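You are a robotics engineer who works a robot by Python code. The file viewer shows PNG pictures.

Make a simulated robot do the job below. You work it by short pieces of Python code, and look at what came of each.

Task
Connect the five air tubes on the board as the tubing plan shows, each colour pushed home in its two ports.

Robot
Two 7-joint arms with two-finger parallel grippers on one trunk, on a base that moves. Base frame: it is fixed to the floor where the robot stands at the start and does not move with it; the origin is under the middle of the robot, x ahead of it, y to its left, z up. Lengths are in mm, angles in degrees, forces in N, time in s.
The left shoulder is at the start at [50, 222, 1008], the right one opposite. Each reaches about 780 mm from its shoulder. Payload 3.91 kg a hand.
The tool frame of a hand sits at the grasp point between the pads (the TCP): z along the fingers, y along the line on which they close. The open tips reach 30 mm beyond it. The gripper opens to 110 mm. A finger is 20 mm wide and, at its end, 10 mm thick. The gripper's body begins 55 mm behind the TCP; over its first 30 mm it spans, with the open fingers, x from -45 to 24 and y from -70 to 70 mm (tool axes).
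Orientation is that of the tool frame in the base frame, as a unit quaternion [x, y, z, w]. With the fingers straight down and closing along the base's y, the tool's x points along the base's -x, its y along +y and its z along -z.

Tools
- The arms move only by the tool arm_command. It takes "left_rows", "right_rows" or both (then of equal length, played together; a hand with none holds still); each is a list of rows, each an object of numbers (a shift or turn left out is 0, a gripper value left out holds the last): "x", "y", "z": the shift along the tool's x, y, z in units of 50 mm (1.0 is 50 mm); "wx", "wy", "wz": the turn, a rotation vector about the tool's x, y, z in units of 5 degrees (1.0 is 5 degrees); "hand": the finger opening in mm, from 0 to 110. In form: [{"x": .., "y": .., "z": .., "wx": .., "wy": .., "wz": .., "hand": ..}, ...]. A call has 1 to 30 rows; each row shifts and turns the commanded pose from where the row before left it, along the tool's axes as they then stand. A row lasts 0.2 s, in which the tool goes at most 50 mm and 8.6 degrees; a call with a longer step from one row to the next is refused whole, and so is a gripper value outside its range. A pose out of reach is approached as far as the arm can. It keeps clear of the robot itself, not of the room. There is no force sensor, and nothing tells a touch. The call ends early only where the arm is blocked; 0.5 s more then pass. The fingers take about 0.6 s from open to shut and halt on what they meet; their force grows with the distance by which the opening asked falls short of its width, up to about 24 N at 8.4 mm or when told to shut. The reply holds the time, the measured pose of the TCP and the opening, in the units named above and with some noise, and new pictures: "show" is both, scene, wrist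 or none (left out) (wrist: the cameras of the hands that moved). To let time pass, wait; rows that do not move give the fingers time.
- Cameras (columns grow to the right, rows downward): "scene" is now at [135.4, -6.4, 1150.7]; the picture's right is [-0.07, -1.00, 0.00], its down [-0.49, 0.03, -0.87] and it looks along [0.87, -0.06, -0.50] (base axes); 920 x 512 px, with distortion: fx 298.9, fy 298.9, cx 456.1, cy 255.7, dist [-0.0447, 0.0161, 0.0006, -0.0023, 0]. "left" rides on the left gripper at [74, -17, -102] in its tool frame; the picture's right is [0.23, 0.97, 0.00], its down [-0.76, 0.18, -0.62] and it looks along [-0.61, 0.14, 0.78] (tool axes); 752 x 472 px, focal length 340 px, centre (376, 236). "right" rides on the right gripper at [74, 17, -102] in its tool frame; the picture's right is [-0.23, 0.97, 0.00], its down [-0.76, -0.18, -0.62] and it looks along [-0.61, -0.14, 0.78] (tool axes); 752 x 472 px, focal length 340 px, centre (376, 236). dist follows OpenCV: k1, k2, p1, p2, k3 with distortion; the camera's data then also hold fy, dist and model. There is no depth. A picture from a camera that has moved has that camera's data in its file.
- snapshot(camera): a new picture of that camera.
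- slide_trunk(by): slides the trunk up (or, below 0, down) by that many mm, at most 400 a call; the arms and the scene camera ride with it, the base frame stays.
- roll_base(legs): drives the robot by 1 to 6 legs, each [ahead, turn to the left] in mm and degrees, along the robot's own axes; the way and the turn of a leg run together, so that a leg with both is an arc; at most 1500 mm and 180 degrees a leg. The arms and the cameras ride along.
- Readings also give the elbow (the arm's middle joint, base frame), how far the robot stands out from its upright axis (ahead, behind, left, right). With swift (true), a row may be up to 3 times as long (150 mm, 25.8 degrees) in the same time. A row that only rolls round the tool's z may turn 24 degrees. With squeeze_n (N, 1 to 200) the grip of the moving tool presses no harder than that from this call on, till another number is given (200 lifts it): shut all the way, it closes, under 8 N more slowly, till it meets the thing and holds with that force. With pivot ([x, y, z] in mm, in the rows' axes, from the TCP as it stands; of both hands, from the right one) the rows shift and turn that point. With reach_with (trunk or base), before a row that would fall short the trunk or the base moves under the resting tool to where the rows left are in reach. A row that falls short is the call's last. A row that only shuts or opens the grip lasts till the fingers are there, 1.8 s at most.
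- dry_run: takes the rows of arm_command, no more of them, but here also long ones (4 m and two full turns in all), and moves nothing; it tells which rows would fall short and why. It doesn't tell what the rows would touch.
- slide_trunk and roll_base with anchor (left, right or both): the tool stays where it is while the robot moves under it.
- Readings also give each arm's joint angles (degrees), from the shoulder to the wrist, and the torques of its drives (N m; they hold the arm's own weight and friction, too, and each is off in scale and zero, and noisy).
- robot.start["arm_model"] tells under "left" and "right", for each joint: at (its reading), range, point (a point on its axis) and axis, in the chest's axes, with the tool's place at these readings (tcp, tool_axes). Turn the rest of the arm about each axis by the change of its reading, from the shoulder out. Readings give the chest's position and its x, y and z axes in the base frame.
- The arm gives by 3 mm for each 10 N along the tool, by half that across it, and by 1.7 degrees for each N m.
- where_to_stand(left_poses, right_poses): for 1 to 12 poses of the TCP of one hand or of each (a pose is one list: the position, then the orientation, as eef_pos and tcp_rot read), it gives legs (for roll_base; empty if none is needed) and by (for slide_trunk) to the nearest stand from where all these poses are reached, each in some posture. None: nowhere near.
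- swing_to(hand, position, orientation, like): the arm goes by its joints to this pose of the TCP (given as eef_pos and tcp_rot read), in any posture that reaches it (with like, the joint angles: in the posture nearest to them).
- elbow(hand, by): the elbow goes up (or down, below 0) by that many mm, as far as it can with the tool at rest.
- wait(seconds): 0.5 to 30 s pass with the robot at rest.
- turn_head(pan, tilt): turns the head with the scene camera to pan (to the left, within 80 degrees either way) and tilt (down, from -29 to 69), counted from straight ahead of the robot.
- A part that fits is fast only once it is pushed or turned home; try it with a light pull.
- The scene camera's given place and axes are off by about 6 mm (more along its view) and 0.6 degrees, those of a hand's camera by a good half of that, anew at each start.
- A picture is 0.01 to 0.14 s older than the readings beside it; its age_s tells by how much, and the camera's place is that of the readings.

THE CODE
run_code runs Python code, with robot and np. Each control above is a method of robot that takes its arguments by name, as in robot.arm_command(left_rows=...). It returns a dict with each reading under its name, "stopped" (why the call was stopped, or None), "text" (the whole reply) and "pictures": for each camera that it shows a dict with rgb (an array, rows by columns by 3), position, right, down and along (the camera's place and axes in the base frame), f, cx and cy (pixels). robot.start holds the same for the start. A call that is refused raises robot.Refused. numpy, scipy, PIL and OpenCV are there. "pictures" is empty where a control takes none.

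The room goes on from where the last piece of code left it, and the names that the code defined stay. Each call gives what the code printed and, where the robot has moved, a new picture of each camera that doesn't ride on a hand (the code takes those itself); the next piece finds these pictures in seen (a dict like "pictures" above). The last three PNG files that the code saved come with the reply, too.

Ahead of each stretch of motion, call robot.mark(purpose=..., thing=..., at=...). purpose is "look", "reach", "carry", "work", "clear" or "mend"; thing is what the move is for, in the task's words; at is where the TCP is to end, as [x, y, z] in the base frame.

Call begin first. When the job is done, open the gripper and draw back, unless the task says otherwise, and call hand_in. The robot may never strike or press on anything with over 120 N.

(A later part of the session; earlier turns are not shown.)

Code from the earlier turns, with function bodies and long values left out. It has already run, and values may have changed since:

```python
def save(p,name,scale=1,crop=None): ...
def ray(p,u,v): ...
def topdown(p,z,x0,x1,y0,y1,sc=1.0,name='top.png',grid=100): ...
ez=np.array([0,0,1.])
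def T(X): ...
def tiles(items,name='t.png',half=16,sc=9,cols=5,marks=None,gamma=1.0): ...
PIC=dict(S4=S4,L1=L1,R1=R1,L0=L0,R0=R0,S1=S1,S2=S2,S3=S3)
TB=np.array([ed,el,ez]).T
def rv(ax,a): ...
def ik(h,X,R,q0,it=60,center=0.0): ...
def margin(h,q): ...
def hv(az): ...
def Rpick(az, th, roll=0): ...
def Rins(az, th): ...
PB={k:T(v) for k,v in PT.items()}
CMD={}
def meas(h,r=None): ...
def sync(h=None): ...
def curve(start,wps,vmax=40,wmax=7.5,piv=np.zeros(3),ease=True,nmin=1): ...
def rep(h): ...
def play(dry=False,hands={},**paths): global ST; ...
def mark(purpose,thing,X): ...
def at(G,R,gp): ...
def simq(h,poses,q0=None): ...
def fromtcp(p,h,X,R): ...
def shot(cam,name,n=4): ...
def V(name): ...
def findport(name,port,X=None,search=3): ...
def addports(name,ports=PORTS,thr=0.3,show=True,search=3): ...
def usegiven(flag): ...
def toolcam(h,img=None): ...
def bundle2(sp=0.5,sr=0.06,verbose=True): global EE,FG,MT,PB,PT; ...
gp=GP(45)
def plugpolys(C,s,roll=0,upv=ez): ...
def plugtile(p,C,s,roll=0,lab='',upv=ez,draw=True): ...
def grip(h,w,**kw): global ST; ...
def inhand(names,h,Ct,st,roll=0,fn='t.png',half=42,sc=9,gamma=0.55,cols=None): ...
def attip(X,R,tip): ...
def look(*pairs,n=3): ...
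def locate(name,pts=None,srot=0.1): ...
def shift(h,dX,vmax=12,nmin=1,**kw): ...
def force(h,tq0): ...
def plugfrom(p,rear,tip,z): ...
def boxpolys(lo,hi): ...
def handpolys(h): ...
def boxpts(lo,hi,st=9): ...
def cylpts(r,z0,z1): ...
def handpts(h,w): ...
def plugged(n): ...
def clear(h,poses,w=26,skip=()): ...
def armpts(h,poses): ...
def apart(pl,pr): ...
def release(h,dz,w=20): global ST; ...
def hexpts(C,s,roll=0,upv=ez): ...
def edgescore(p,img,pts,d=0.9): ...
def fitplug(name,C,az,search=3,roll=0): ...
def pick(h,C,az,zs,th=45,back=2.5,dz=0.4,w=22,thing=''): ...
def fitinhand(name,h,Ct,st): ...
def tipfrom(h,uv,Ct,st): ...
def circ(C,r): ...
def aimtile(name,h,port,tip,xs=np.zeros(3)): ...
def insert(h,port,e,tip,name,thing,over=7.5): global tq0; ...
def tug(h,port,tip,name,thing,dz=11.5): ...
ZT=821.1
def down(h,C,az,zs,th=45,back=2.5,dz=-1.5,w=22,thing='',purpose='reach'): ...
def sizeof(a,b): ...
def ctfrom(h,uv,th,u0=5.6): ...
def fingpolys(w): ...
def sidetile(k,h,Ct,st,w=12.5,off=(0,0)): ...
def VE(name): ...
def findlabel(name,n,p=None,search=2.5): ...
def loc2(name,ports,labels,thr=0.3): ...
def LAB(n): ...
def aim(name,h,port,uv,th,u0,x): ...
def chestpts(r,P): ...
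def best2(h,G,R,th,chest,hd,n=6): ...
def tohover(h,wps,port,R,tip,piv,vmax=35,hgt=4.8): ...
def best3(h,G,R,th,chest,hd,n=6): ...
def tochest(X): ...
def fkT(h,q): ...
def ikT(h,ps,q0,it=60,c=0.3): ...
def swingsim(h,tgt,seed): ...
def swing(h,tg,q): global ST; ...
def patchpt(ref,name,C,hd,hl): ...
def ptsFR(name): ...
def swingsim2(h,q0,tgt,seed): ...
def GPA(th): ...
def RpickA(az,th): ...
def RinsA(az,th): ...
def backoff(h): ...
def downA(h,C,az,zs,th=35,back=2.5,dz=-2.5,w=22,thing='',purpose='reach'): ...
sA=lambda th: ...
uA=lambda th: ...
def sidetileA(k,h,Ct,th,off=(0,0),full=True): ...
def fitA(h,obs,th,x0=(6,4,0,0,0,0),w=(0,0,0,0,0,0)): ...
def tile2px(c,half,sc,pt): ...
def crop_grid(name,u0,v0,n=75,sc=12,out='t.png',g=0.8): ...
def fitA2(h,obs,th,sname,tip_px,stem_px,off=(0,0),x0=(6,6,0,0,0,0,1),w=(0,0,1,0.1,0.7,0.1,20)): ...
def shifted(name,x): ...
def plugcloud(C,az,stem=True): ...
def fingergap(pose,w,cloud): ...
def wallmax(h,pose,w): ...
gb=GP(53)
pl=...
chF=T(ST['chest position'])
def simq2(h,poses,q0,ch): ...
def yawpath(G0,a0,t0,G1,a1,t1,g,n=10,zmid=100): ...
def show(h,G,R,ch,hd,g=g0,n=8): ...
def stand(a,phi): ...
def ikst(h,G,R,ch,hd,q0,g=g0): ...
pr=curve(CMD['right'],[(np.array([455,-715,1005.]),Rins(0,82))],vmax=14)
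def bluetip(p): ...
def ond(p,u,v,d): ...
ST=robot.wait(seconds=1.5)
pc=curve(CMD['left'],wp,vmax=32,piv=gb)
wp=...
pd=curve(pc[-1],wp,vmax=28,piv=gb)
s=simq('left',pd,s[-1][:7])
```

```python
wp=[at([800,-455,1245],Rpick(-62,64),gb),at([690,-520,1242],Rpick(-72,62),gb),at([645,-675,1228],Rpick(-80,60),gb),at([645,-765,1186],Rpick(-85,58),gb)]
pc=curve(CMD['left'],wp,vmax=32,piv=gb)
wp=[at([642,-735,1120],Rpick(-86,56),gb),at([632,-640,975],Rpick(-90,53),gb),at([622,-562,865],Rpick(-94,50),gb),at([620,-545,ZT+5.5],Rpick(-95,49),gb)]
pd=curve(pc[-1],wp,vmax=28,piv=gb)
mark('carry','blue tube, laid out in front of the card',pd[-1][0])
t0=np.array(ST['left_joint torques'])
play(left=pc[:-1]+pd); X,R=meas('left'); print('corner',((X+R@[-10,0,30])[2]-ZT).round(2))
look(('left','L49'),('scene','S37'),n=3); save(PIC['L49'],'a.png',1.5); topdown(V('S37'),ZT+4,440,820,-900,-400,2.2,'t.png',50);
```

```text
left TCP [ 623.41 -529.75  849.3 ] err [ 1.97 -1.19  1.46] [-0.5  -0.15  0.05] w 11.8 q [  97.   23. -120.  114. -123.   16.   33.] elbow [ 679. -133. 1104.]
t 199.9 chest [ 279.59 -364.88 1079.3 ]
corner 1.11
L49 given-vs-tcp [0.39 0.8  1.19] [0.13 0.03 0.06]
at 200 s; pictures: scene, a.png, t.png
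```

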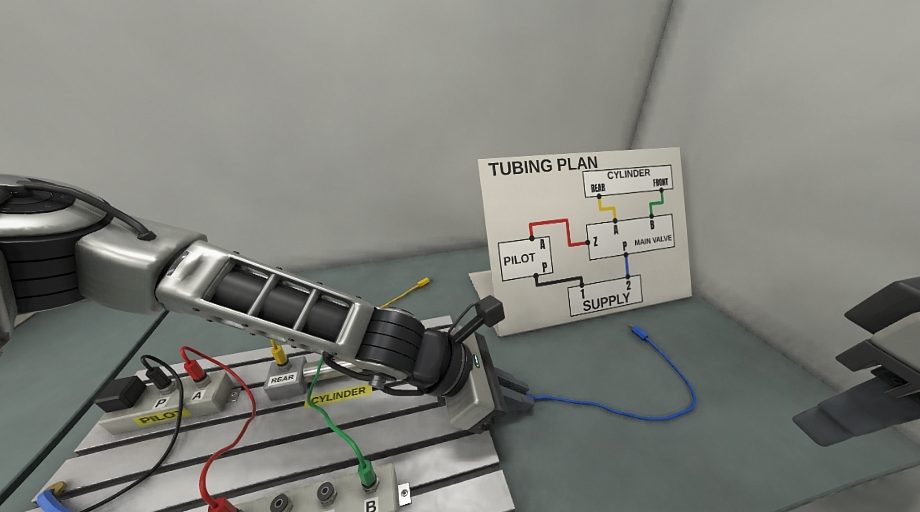

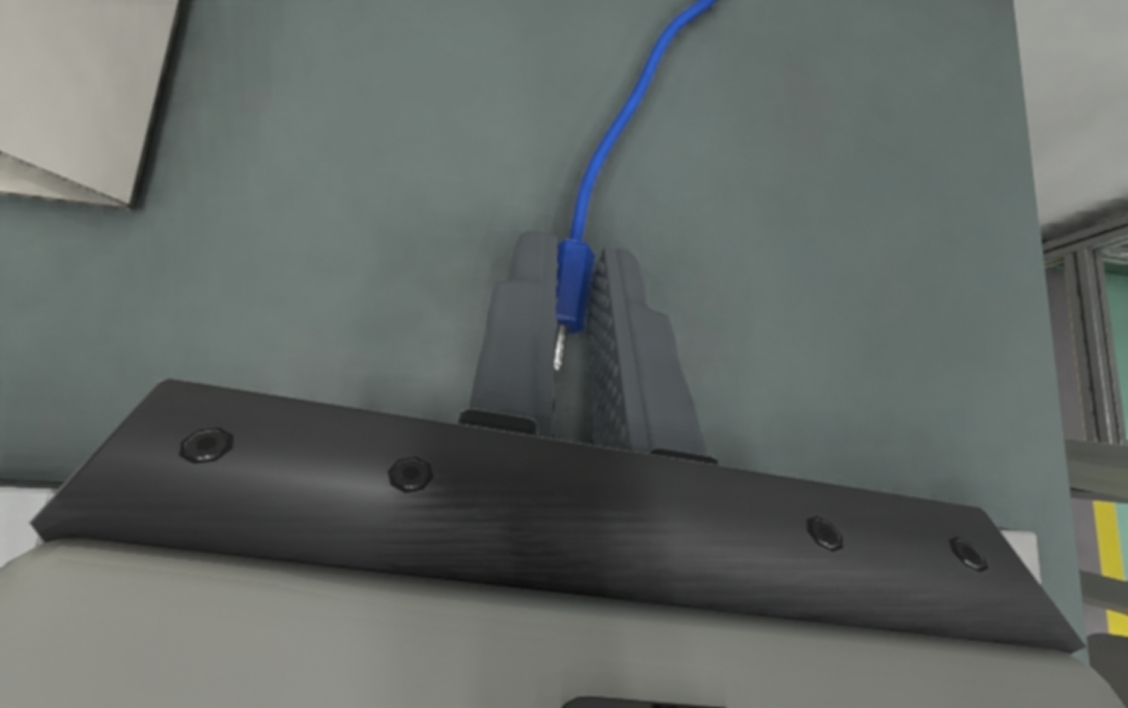

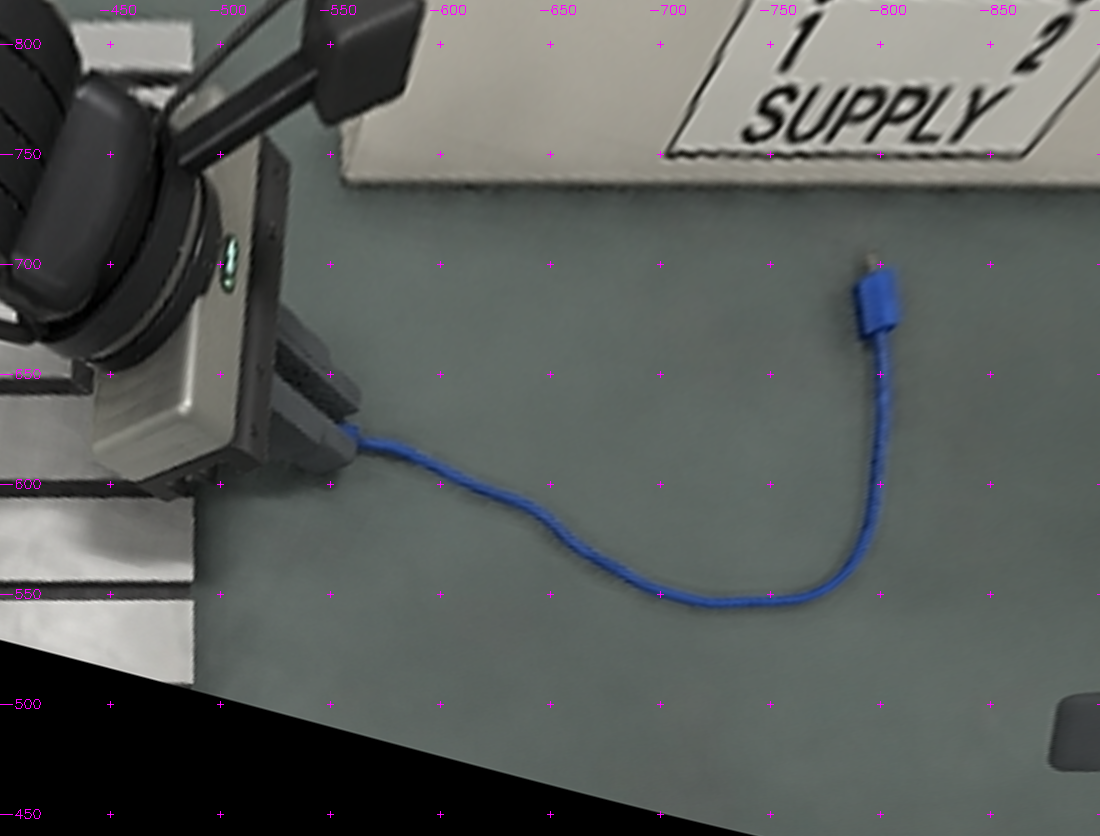

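```python
Cy2=np.array([916,-452,ZT+5.75]); Ry=Rpick(-58,45)
X,R=CMD['left']; st=(X+[0,0,-1.2],R); G0=st[0]+R@gp
Gh=Cy2-12*hv(-58)+[0,0,52]
wps=[at(G0+[0,4,22],R,gp),at([650,-525,940],Rpick(-88,47),gp),at([760,-480,985],Rpick(-72,45),gp),at([865,-450,950],Rpick(-60,45),gp),at(Gh,Ry,gp)]
ps=curve(st,wps,vmax=40,piv=gp); print(len(ps)); print(simq('left',ps)[::2]); clear('left',ps,24)
mark('clear','blue tube',ps[1][0]); release('left',-1.2,24)
mark('reach','yellow tube, second end',ps[-1][0]); play(left=ps,hands={'left':[24]*4+[22]*(len(ps)-4)})
look(('left','L50'),('scene','S38'),n=4); save(PIC['L50'],'a.png',1.5)
C,az=fitplug('L50',Cy2,-58,search=5); tiles([plugtile(V('L50'),C,hv(az),0,'L50')],'t2.png',half=45,sc=9,cols=1,gamma=0.8)
```

```text
13
[[  98   24 -118  115 -116   18   27   29    0    0  676 -125 1110]
 [ 105   29 -110  118  -98   26   18   26    0    0  667 -100 1141]
 [ 108   34 -102  115  -90   37   17   29    0    0  657  -74 1154]
 [ 107   38  -98  107  -87   44   14   37    0    0  653  -57 1147]
 [ 102   38  -97   97  -90   45   13   47    0    0  657  -58 1127]
 [  94   35  -96   85  -91   42    7   51    0    0  665  -70 1093]
 [  87   34  -94   79  -93   39    2   53    0    0  668  -79 1065]]
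left clear {'body': [(31.0, 'rod', 0), (36.9, 'board', 0), (52.7, 'table', 0)], 'fing': [(13.5, 'table', 0), (32.4, 'board', 0), (63.6, 'rod', 0)]}
left TCP [ 624.61 -528.62  846.7 ] err [ 3.17 -0.06  0.06] [-0.13  0.03  0.08] w 24.5 q [  98.   22. -120.  114. -122.   15.   33.] elbow [ 676. -137. 1105.]
left TCP [ 902.76 -431.14  899.6 ] err [ 0.61 -1.31 -1.53] [-0.31 -0.17 -0.13] w 22.2 q [ 102.   30. -118.   80.  -75.   25.    0.] elbow [ 668.  -94. 1124.]
t 203.6 chest [ 281.98 -365.22 1075.  ]
L50 given-vs-tcp [-0.11  1.65  0.21] [ 0.07 -0.02 -0.02]
L50 C [ 919.65 -456.24  826.85] az -59.2 score 6.0
at 204 s; pictures: scene, a.png, t2.png
```

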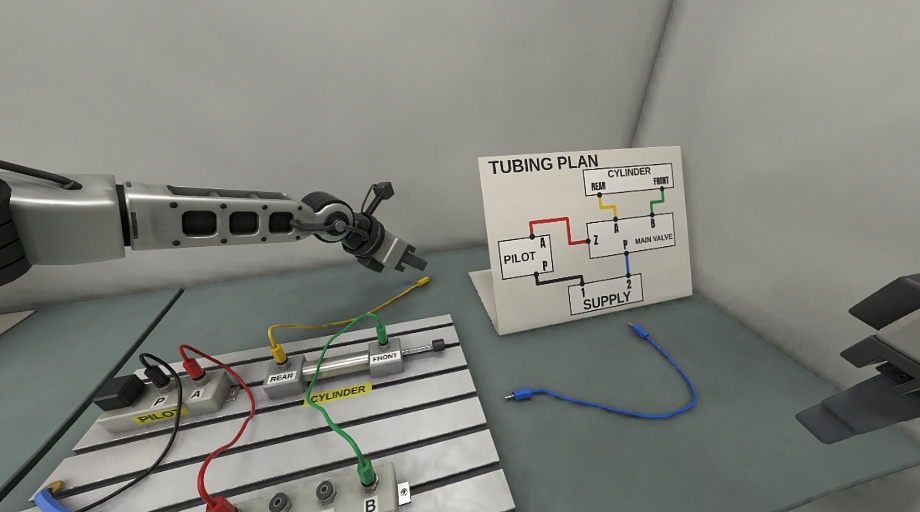

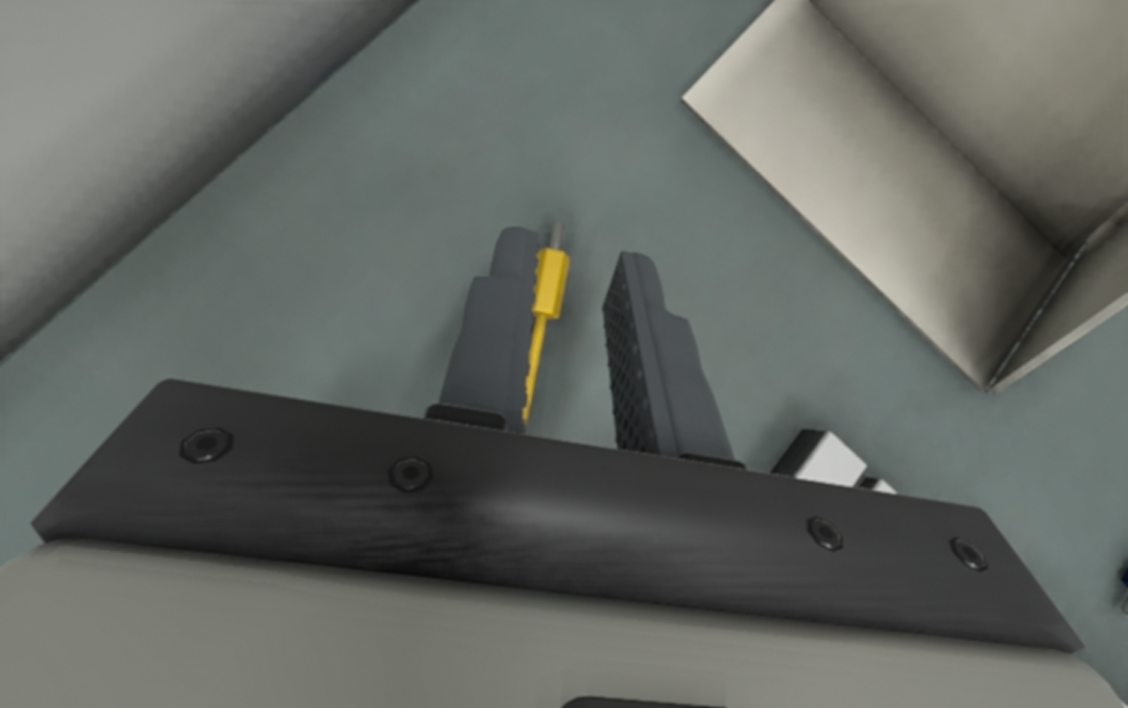

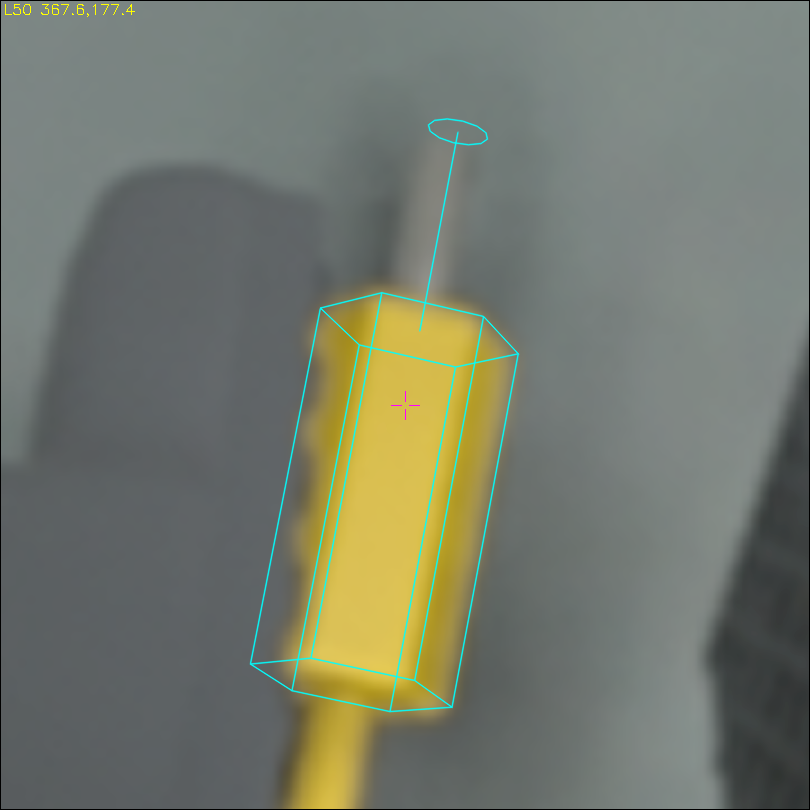

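```python
down('left',C-[0.4,-1.0,0],-58.5,ZT,45,back=2.5,dz=-3.0,w=22,thing='yellow tube, second end')
look(('left','L51')); X,R=meas('left')
C2,az2=fitplug('L51',C,-58.5,search=2); print(R.T@(C2-X)); tiles([plugtile(V('L51'),C2,hv(az2),0,'L51')],'t2.png',half=60,sc=7,cols=1,gamma=0.8)
```

```text
left clear {'body': [(42.8, 'table', 0), (46.8, 'board', 0), (84.4, 'cyl', 0)], 'fing': [(-3.2, 'table', 0), (78.1, 'board', 0), (79.9, 'card0', 0)]}
left TCP [ 909.98 -441.    848.2 ] err [-0.58  0.05  1.82] [-0.29 -0.25 -0.11] w 22.0 q [  94.   27. -117.   73.  -75.   22.   -4.] elbow [ 676. -117. 1085.]
t 204.8 chest [ 280.43 -365.42 1075.7 ]
corner above surface -1.09 F [ 2.8  -2.98 -5.16]
L51 given-vs-tcp [0.17 0.46 1.36] [-0.07  0.04 -0.11]
L51 C [ 919.16 -455.65  826.85] az -59.4 score 5.5
[-3.05 -0.18 27.3 ]
at 205 s; pictures: scene, t2.png
```

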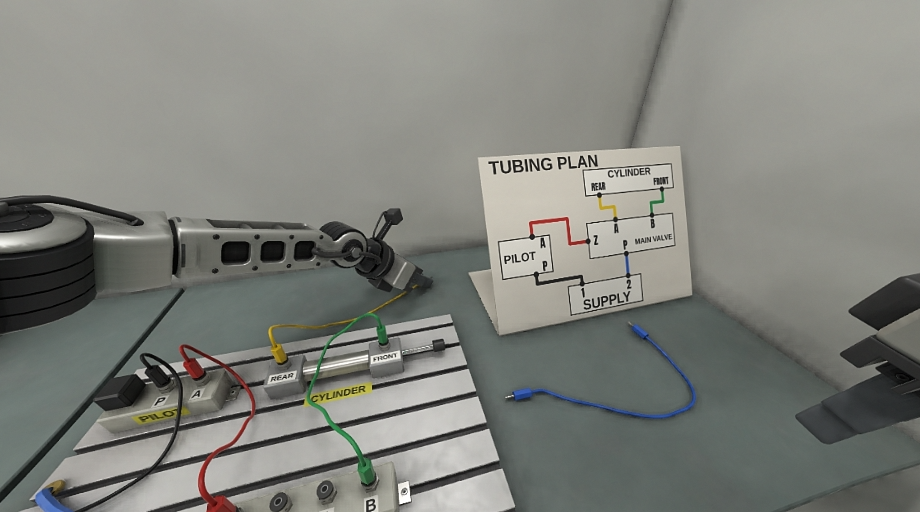

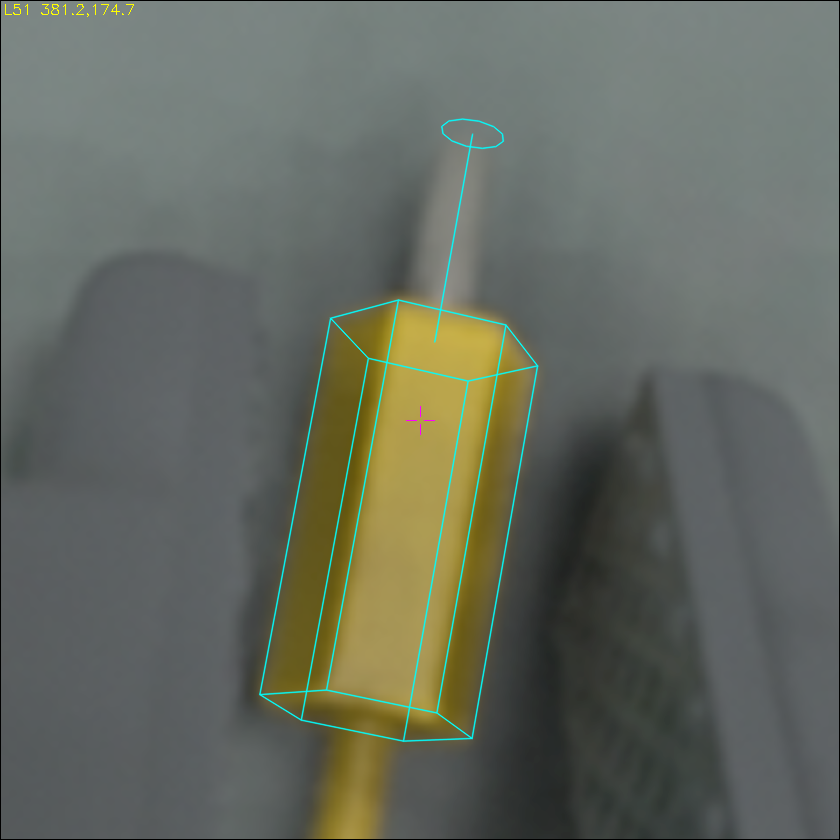

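```python
grip('left',0); look(('left','L52')); save(PIC['L52'],'a.png',5,crop=(290,100,470,260))
def simq3(h,poses,q0,ch,hd):
    Rc=rv(ez,np.radians(hd)); q=np.array(q0,float); out=[]
    for X,R in poses:
        q,ep,er,P=ik(h,Rc.T@(X-ch),Rc.T@R,q,25,0.1); out.append(np.r_[q,margin(h,q).min(),ep,er,Rc@P[3]+ch])
    return np.array(out).round().astype(int)
X0,R0=CMD['left']; G0=X0+R0@gp
pl=curve(CMD['left'],[at(G0+[-3,5,22],R0,gp),at([880,-438,960],Rpick(-75,32),gp),at([810,-428,1105],Rpick(-115,8),gp)],vmax=35,piv=gp)
s=simq('left',pl); print(len(pl)); print(s[::2]); print(s[-1]); clear('left',pl,13)
chN,hN=stand(-170,24); Rz=rv(ez,np.radians(24)); after=lambda po:(chN+Rz@(po[0]-chF),Rz@po[1])
st=after(pl[-1]); print('after',st[0]+st[1]@gp)
tipB=np.array([-3.0,0,27.3])+25.9*np.array([1,0,1])/2**.5
for azi in (10,25):
    Ri=Rins(azi,45); a=attip(PB['A']+[0,0,32],Ri,tipB)
    ps=curve(st,[at([565,-285,1010],Rpick(azi-165,-35),gp),a],vmax=35,piv=gp)+[attip(PB['A']+[0,0,z],Ri,tipB) for z in (15,5,-14)]
    print(azi,len(ps)); print(simq3('left',ps,s[-1][:7],chN,hN)[::-3][::-1]); clear('left',ps,20)
```

```text
left TCP [ 910.47 -440.96  848.1 ] err [-0.08  0.09  1.72] [-0.58 -0.32 -0.05] w 12.3 q [  94.   27. -117.   73.  -75.   22.   -5.] elbow [ 676. -111. 1087.]
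L52 given-vs-tcp [0.91 0.22 1.08] [-0.05 -0.02 -0.  ]
13
[[  94   29 -113   74  -79   26   -2   34    0    0  675 -104 1085]
 [  96   32 -103   77  -78   39   -7   44    0    0  671  -88 1098]
 [ 100   29  -96   71  -71   60  -19   51    0    0  671 -102 1119]
 [ 104   24  -92   63  -67   76  -31   39    0    0  671 -129 1144]
 [ 110   18  -92   55  -64   89  -42   26    0    0  664 -158 1175]
 [ 117   12  -96   48  -60   99  -54   16    0    0  649 -185 1207]
 [ 121    8 -102   44  -56  103  -62   12    0    0  636 -204 1226]]
[ 121    8 -102   44  -56  103  -62   12    0    0  636 -204 1226]
left clear {'body': [(54.9, 'board', 0), (55.1, 'table', 0), (85.7, 'plugFR', 0)], 'fing': [(9.2, 'table', 0), (85.3, 'card0', 0), (85.3, 'card1', 0)]}
after [ 620.85 -201.41 1105.  ]
10 18
[[ 126    7 -107   55  -56   99  -68   16    0    0  359  -70 1247]
 [ 129    7 -107   70  -64   94  -74   21    0    0  352  -76 1259]
 [ 129    6 -106   86  -75   88  -76   27    0    0  352  -77 1260]
 [ 126    7 -106  104  -93   82  -72   30    0    0  359  -73 1248]
 [ 118    6 -110  116 -115   78  -64   28    0    0  381  -73 1213]
 [ 111    5 -114  116 -123   80  -61   28    0    0  398  -77 1177]]
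left clear {'body': [(58.5, 'plugB', 17), (74.6, 'plugZ', 17), (75.9, 'valve', 17)], 'fing': [(0.9, 'A', 17), (7.8, 'plugB', 17), (11.0, 'B', 17)]}
25 16
[[ 123    8 -104   47  -54  102  -63   13    0    0  367  -68 1234]
 [ 128    5 -108   61  -59   98  -67   17    0    0  356  -82 1255]
 [ 129    2 -109   77  -70   93  -67   22    0    0  354  -99 1262]
 [ 127    0 -109   95  -86   87  -63   23    0    0  361 -110 1254]
 [ 120   -2 -112  108 -106   84  -55   21    0    0  383 -117 1221]
 [ 113   -4 -114  108 -113   86  -51   19    0    0  400 -120 1184]]
left clear {'body': [(50.5, 'plugB', 15), (70.0, 'valve', 15), (70.9, 'B', 15)], 'fing': [(2.7, 'A', 15), (3.5, 'plugB', 15), (10.0, 'B', 15)]}
at 205 s; pictures: scene, a.png
```

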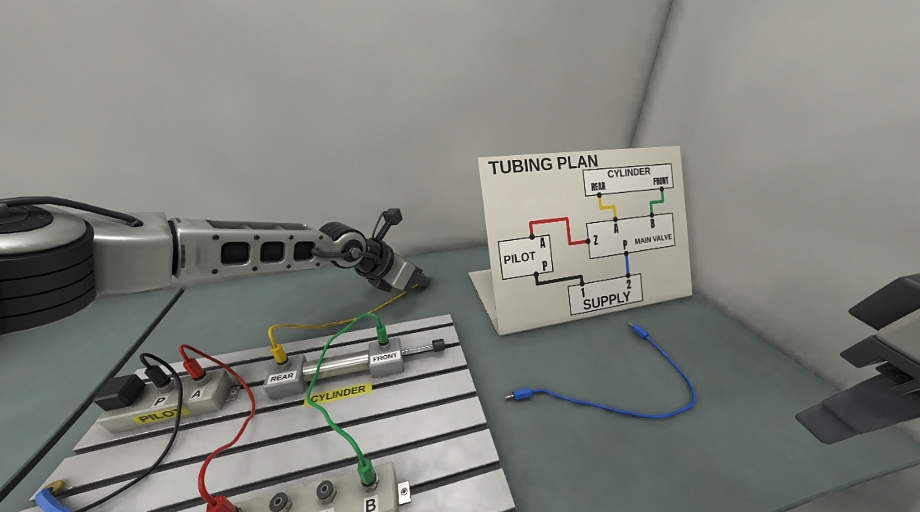

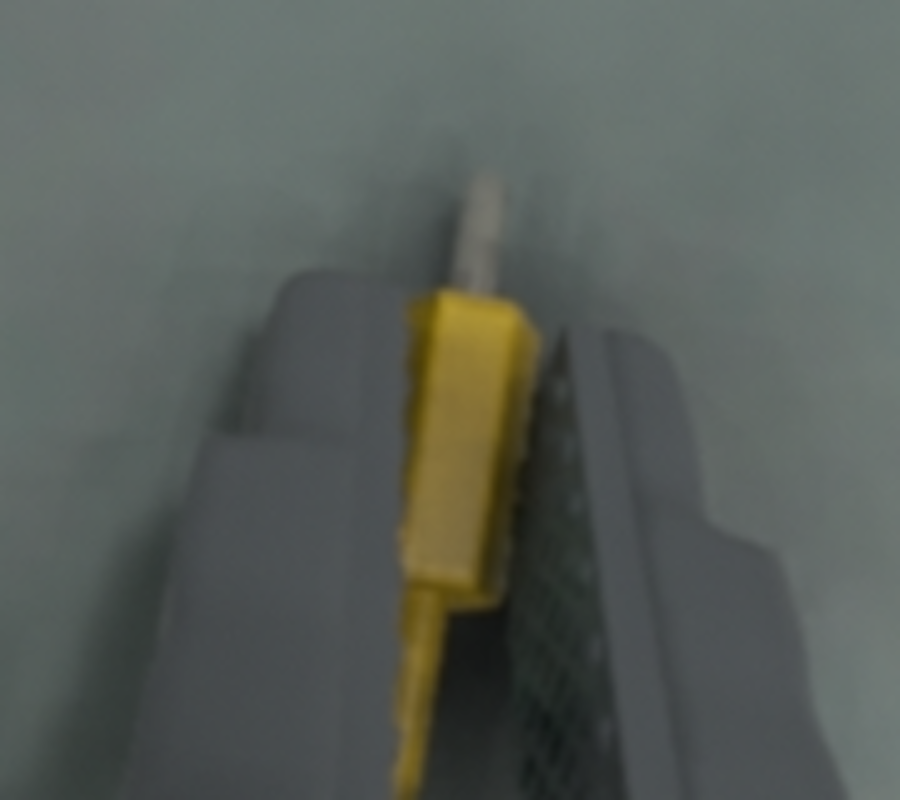

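```python
print({k:v for k,v in ST.items() if 'stand' in k or 'base' in k})
pl=curve(CMD['left'],[at(G0+[-3,5,22],R0,gp),at([880,-438,960],Rpick(-75,33),gp),at([812,-428,1100],Rpick(-112,12),gp)],vmax=35,piv=gp)
mark('carry','yellow tube, second end to main valve A',pl[-1][0]); play(left=pl)
look(('left','L53'),('scene','S39'),n=3); save(PIC['L53'],'a.png',1.5)
```

```text
{'stands out': [660.0, 293.0, 415.0, 582.0]}
left TCP [ 812.77 -429.34 1128.4 ] err [ 0.87 -1.08  2.01] [ 0.12 -0.16  0.16] w 12.3 q [ 120.   10. -100.   47.  -55.  101.  -58.] elbow [ 641. -190. 1221.]
t 208.2 chest [ 281.77 -365.56 1077.3 ]
L53 given-vs-tcp [ 0.22 -0.12  0.89] [0.06 0.1  0.12]
at 208 s; pictures: scene, a.png
```

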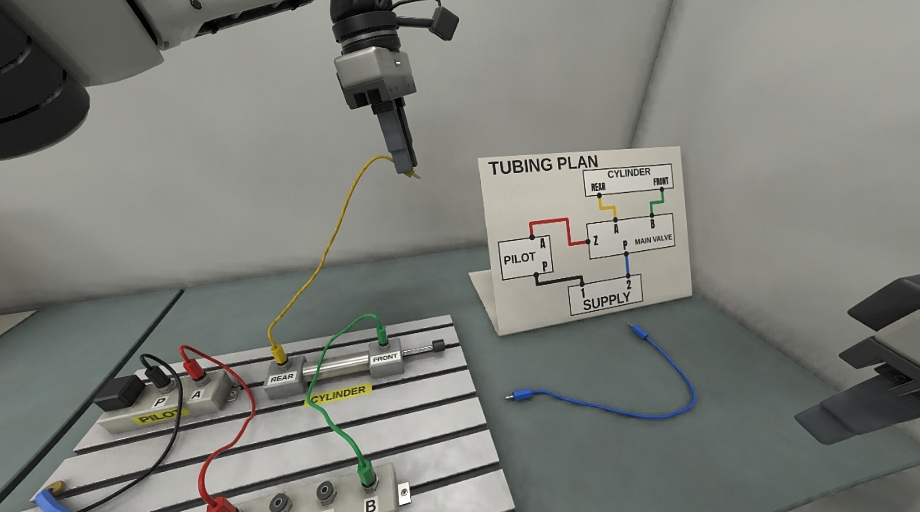

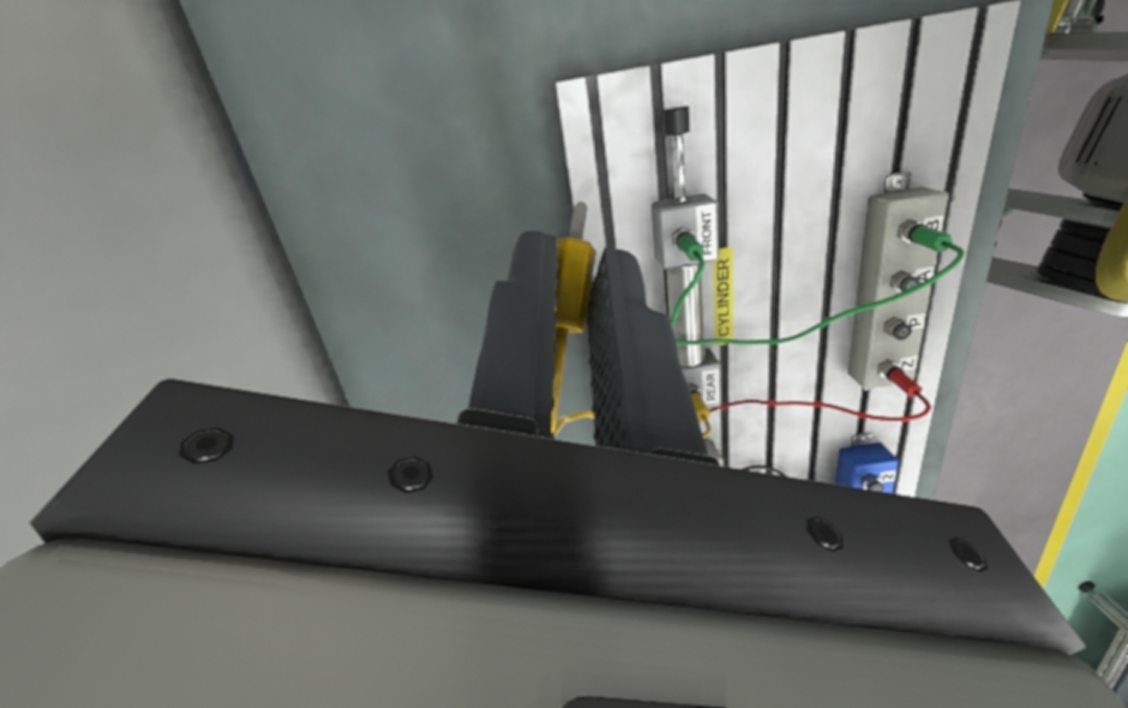

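```python
Gn=after(CMD['left'])[0]; mark('carry','yellow tube, second end to main valve A',Gn)
r=robot.roll_base(legs=[[-170,24]]); ST=r; sync(); print(r['stopped'],r['t'])
Rc0=TB.T@np.array(ST['chest axes']).T; print(T(ST['chest position']),np.degrees(np.arctan2(Rc0[1,0],Rc0[0,0]))); rep('left'); rep('right')
look(('left','L54'),('scene','S40'),('right','R27'),n=3); save(PIC['L54'],'a.png',1.5); save(PIC['S40'],'b.png',2)
```

```text
None 210.1
[ 110.88 -360.19 1076.4 ] 10.02655427203466
left TCP [ 622.84 -202.83 1125.3 ] err [0. 0. 0.] [0. 0. 0.] w 12.3 q [ 120.   10. -100.   47.  -55.  101.  -58.] elbow [ 369.  -54. 1221.]
right TCP [ 410.9  -606.63 1004.7 ] err [0. 0. 0.] [0. 0. 0.] w 20.1 q [ 121.   90.  -87.  142.  -68.  104. -138.] elbow [ 267. -860. 1088.]
L54 given-vs-tcp [ 1.88  0.68 -1.06] [ 0.01 -0.03  0.09]
R27 given-vs-tcp [ 0.19 -1.4  -1.24] [ 0.01 -0.1   0.13]
at 210 s; pictures: scene, a.png, b.png
```

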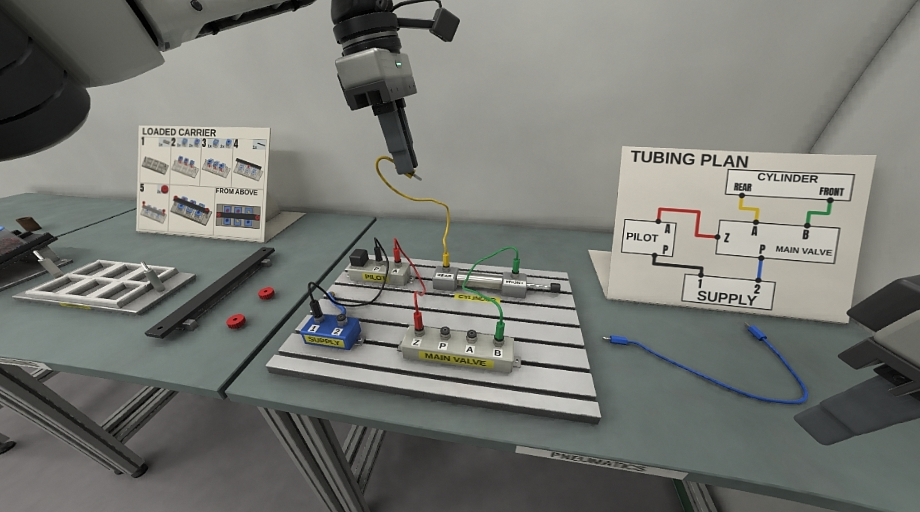

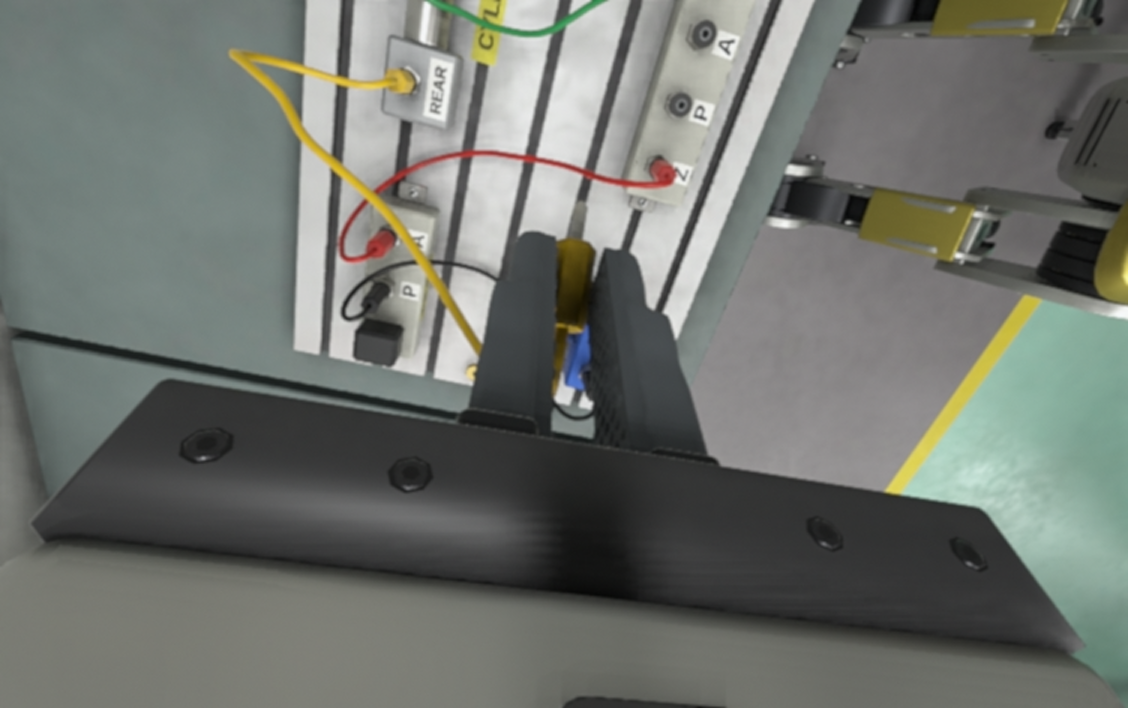

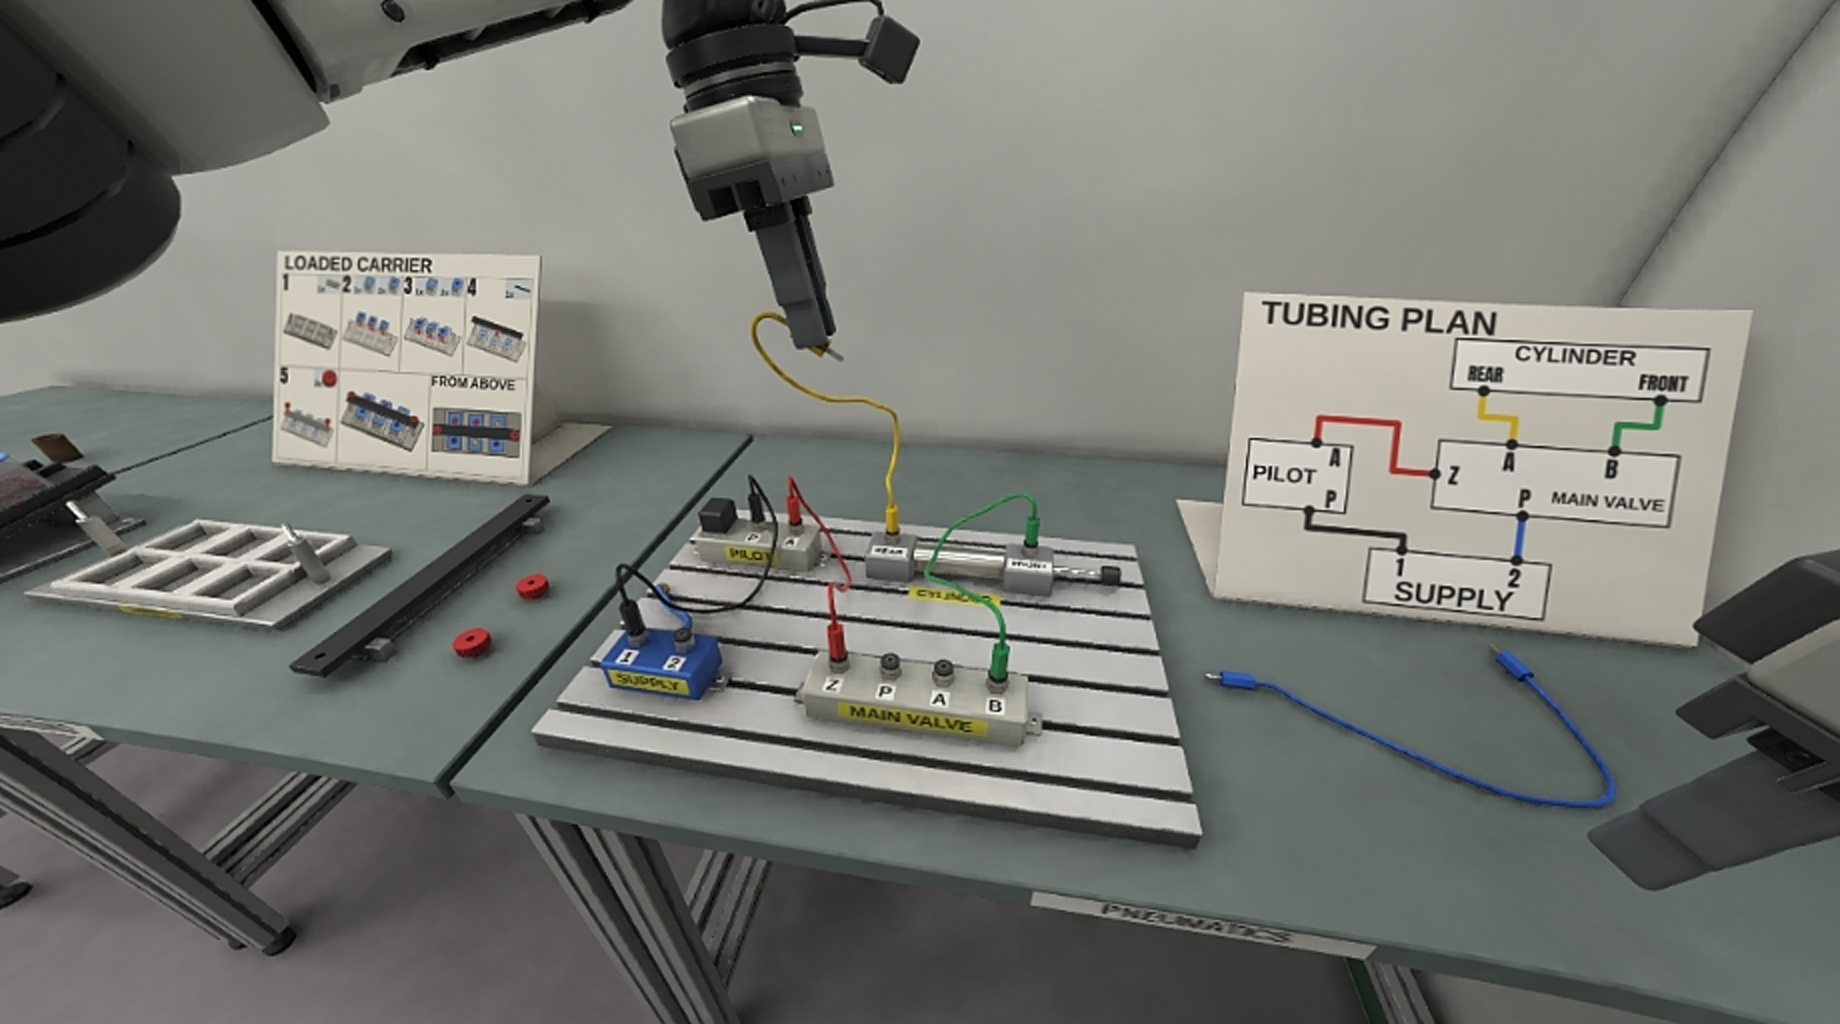

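```python
x=loc2('L54',['P','A'],['P','A'])
crop_grid('L54',360,120,60,15,'t.png')
Ct,st_,tipB=ctfrom('left',(387.3,135.5),45,6.0); print(Ct,tipB)
tiles([sidetile('S40','left',Ct,st_),sidetile('S40','left',Ct,st_)[:4]],'t2.png',half=24,sc=16,cols=2,gamma=0.7)
```

```text
P [ 1.27 -0.42] 0.04 | A [ 1.41 -0.22] 0.03 | lab P [ 1.82 -0.47] 21 | lab A [ 1.86 -0.18] 21 | 
L54 shift [-0.8   0.37  1.03] rot [ 0.01  0.07 -0.02] sd [0.61 0.58 0.98] res [-0.27 -0.02 -0.12 -0.07  0.17  0.16  0.27 -0.01]
[-4.16  0.   27.36] [14.16 -0.21 45.67]
at 210 s; pictures: t.png, t2.png
```

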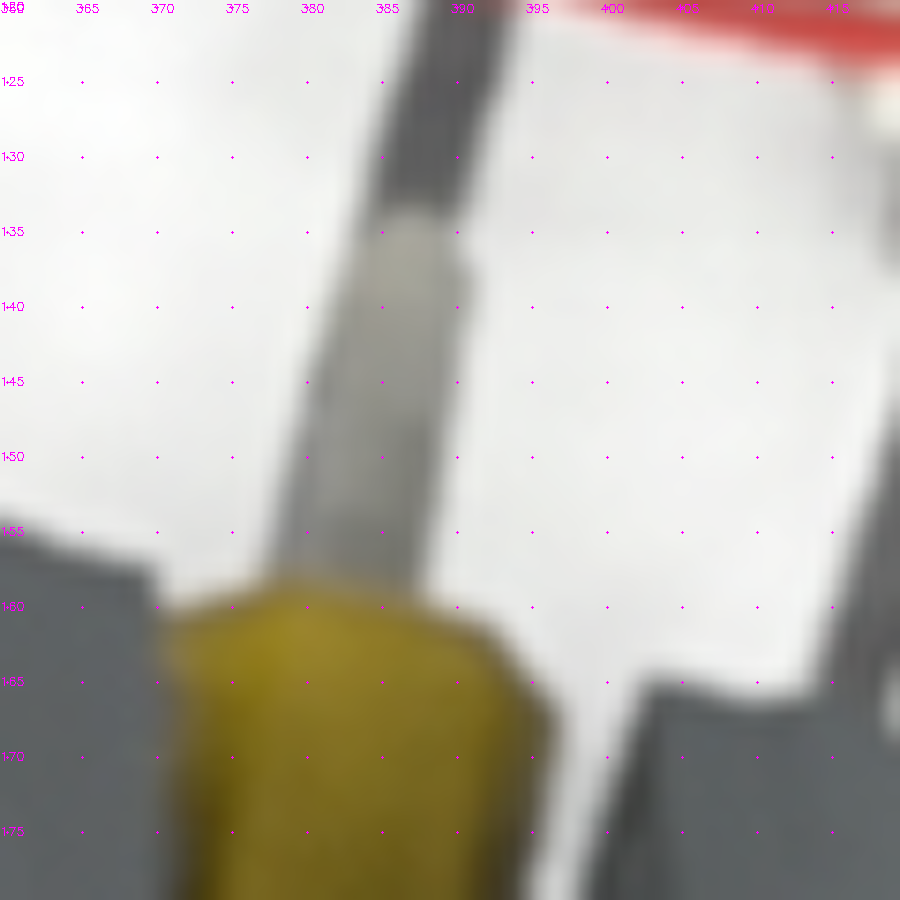

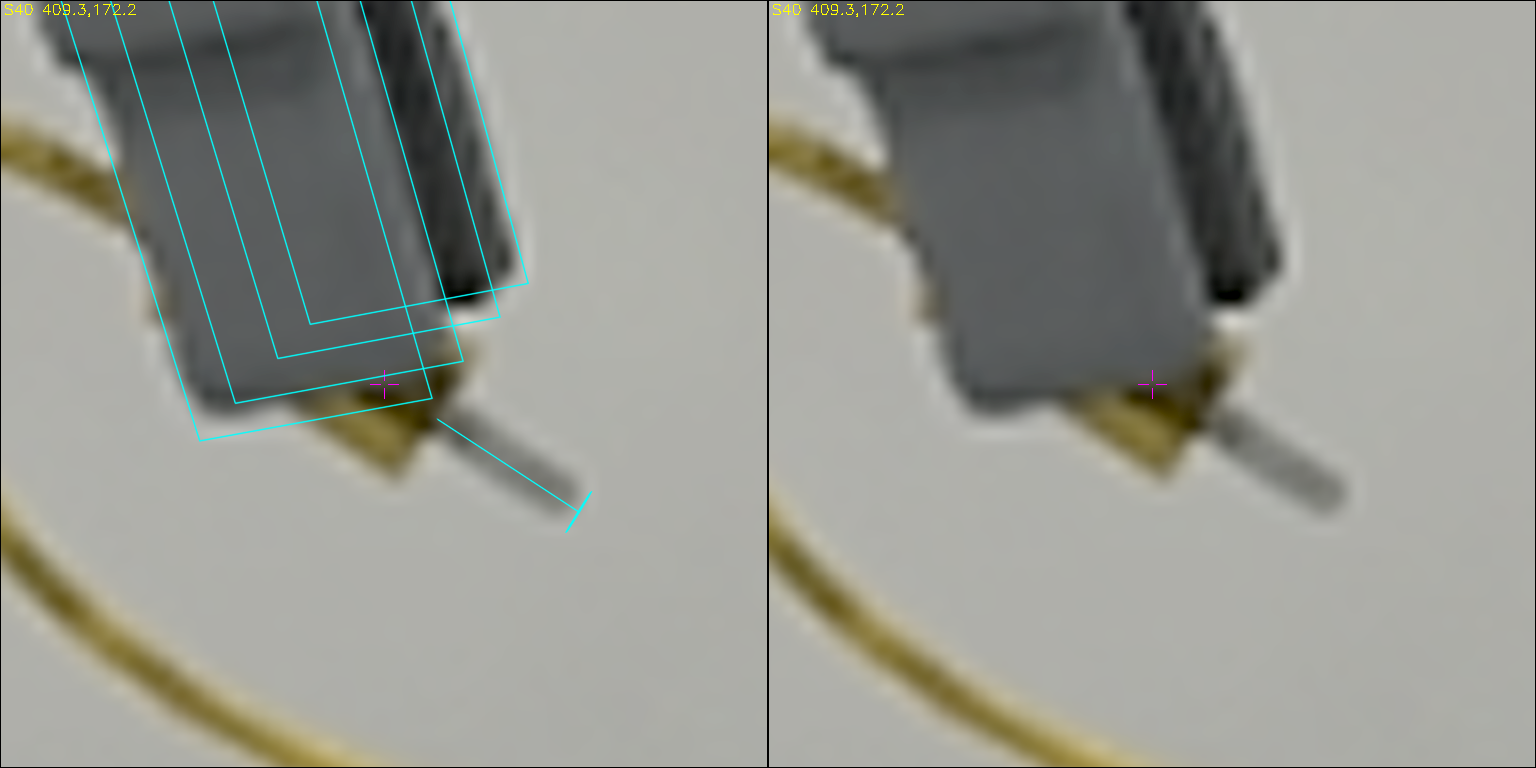

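```python
Ct,st_,tipB=ctfrom('left',(387.2,134.4),45,5.6); print(Ct,tipB)
Ri=Rins(8,45)
ps=tohover('left',[at([575,-275,1030],Rpick(-148,-28),gp),at([550,-303,975],Rpick(-170,-44),gp)],'A',Ri,tipB,gp)
print(len(ps)); print(simq('left',ps+[attip(PB['A']+[0,0,-20],Ri,tipB)])[::-3][::-1]); clear('left',ps+[attip(PB['A']+[0,0,-14],Ri,tipB)],13); apart(ps,[CMD['right']])
mark('carry','yellow tube, second end to main valve A',ps[-1][0]); play(left=ps); look(('left','L55'),('scene','S41'),n=4)
save(PIC['L55'],'a.png',2)
x=loc2('L55',['A','P'],['A','P','B','Z']); tipB,e=aim('L55','left','A',(387.2,134.4),45,5.6,x)
tiles([aimtile('L55','left','A',tipB,x[:3])],'t2.png',half=36,sc=11,cols=1,gamma=0.7)
```

```text
[-3.97  0.   28.11] [14.34 -0.29 46.42]
20
[[ 123    8 -105   53  -56   99  -67   16    0    0  366  -68 1235]
 [ 126    5 -107   64  -62   96  -76   19    0    0  361  -82 1247]
 [ 128    5 -107   82  -72   89  -79   26    0    0  356  -83 1254]
 [ 128    8 -106  102  -89   81  -76   31    0    0  353  -69 1254]
 [ 121    8 -110  117 -113   77  -66   27    0    0  372  -68 1225]
 [ 115    7 -111  117 -119   78  -64   27    0    0  386  -68 1198]
 [ 110    6 -114  117 -125   79  -62   27    0    0  398  -72 1171]]
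left clear {'body': [(60.4, 'plugB', 20), (73.6, 'plugZ', 20), (77.5, 'valve', 20)], 'fing': [(0.3, 'A', 20), (11.8, 'plugB', 20), (14.6, 'valve', 20)]}
apart [368 347 321 297 273 251 228 208 189 175 167 164 168 176 174 174 174 173 173 173]
left TCP [ 528.58 -310.59  930.9 ] err [-1.54 -0.32  1.17] [-0.15  0.26 -0.12] w 12.3 q [ 120.    4. -117.  117. -118.   72.  -60.] elbow [ 377.  -86. 1217.]
t 214.5 chest [ 110.52 -360.2  1076.8 ]
L55 given-vs-tcp [-0.63 -1.77 -0.15] [-0.04  0.05 -0.04]
A [ 0.54 -0.5 ] 0.48 | P [ 0.48 -0.26] 0.41 | lab A [ 0.75 -0.33] 29 | lab P [ 0.64 -0.12] 35 | lab B [ 0.63 -0.5 ] 37 | lab Z [1.01 0.22] 27 | 
L55 shift [-0.11  0.46 -0.34] rot [-0.04  0.01  0.04] sd [0.25 0.24 0.26] res [ 0.07 -0.03 -0.17  0.16 -0.01  0.02  0.12 -0.17]
offset [-1.85 -0.03  5.52]
at 215 s; pictures: scene, a.png, t2.png
```

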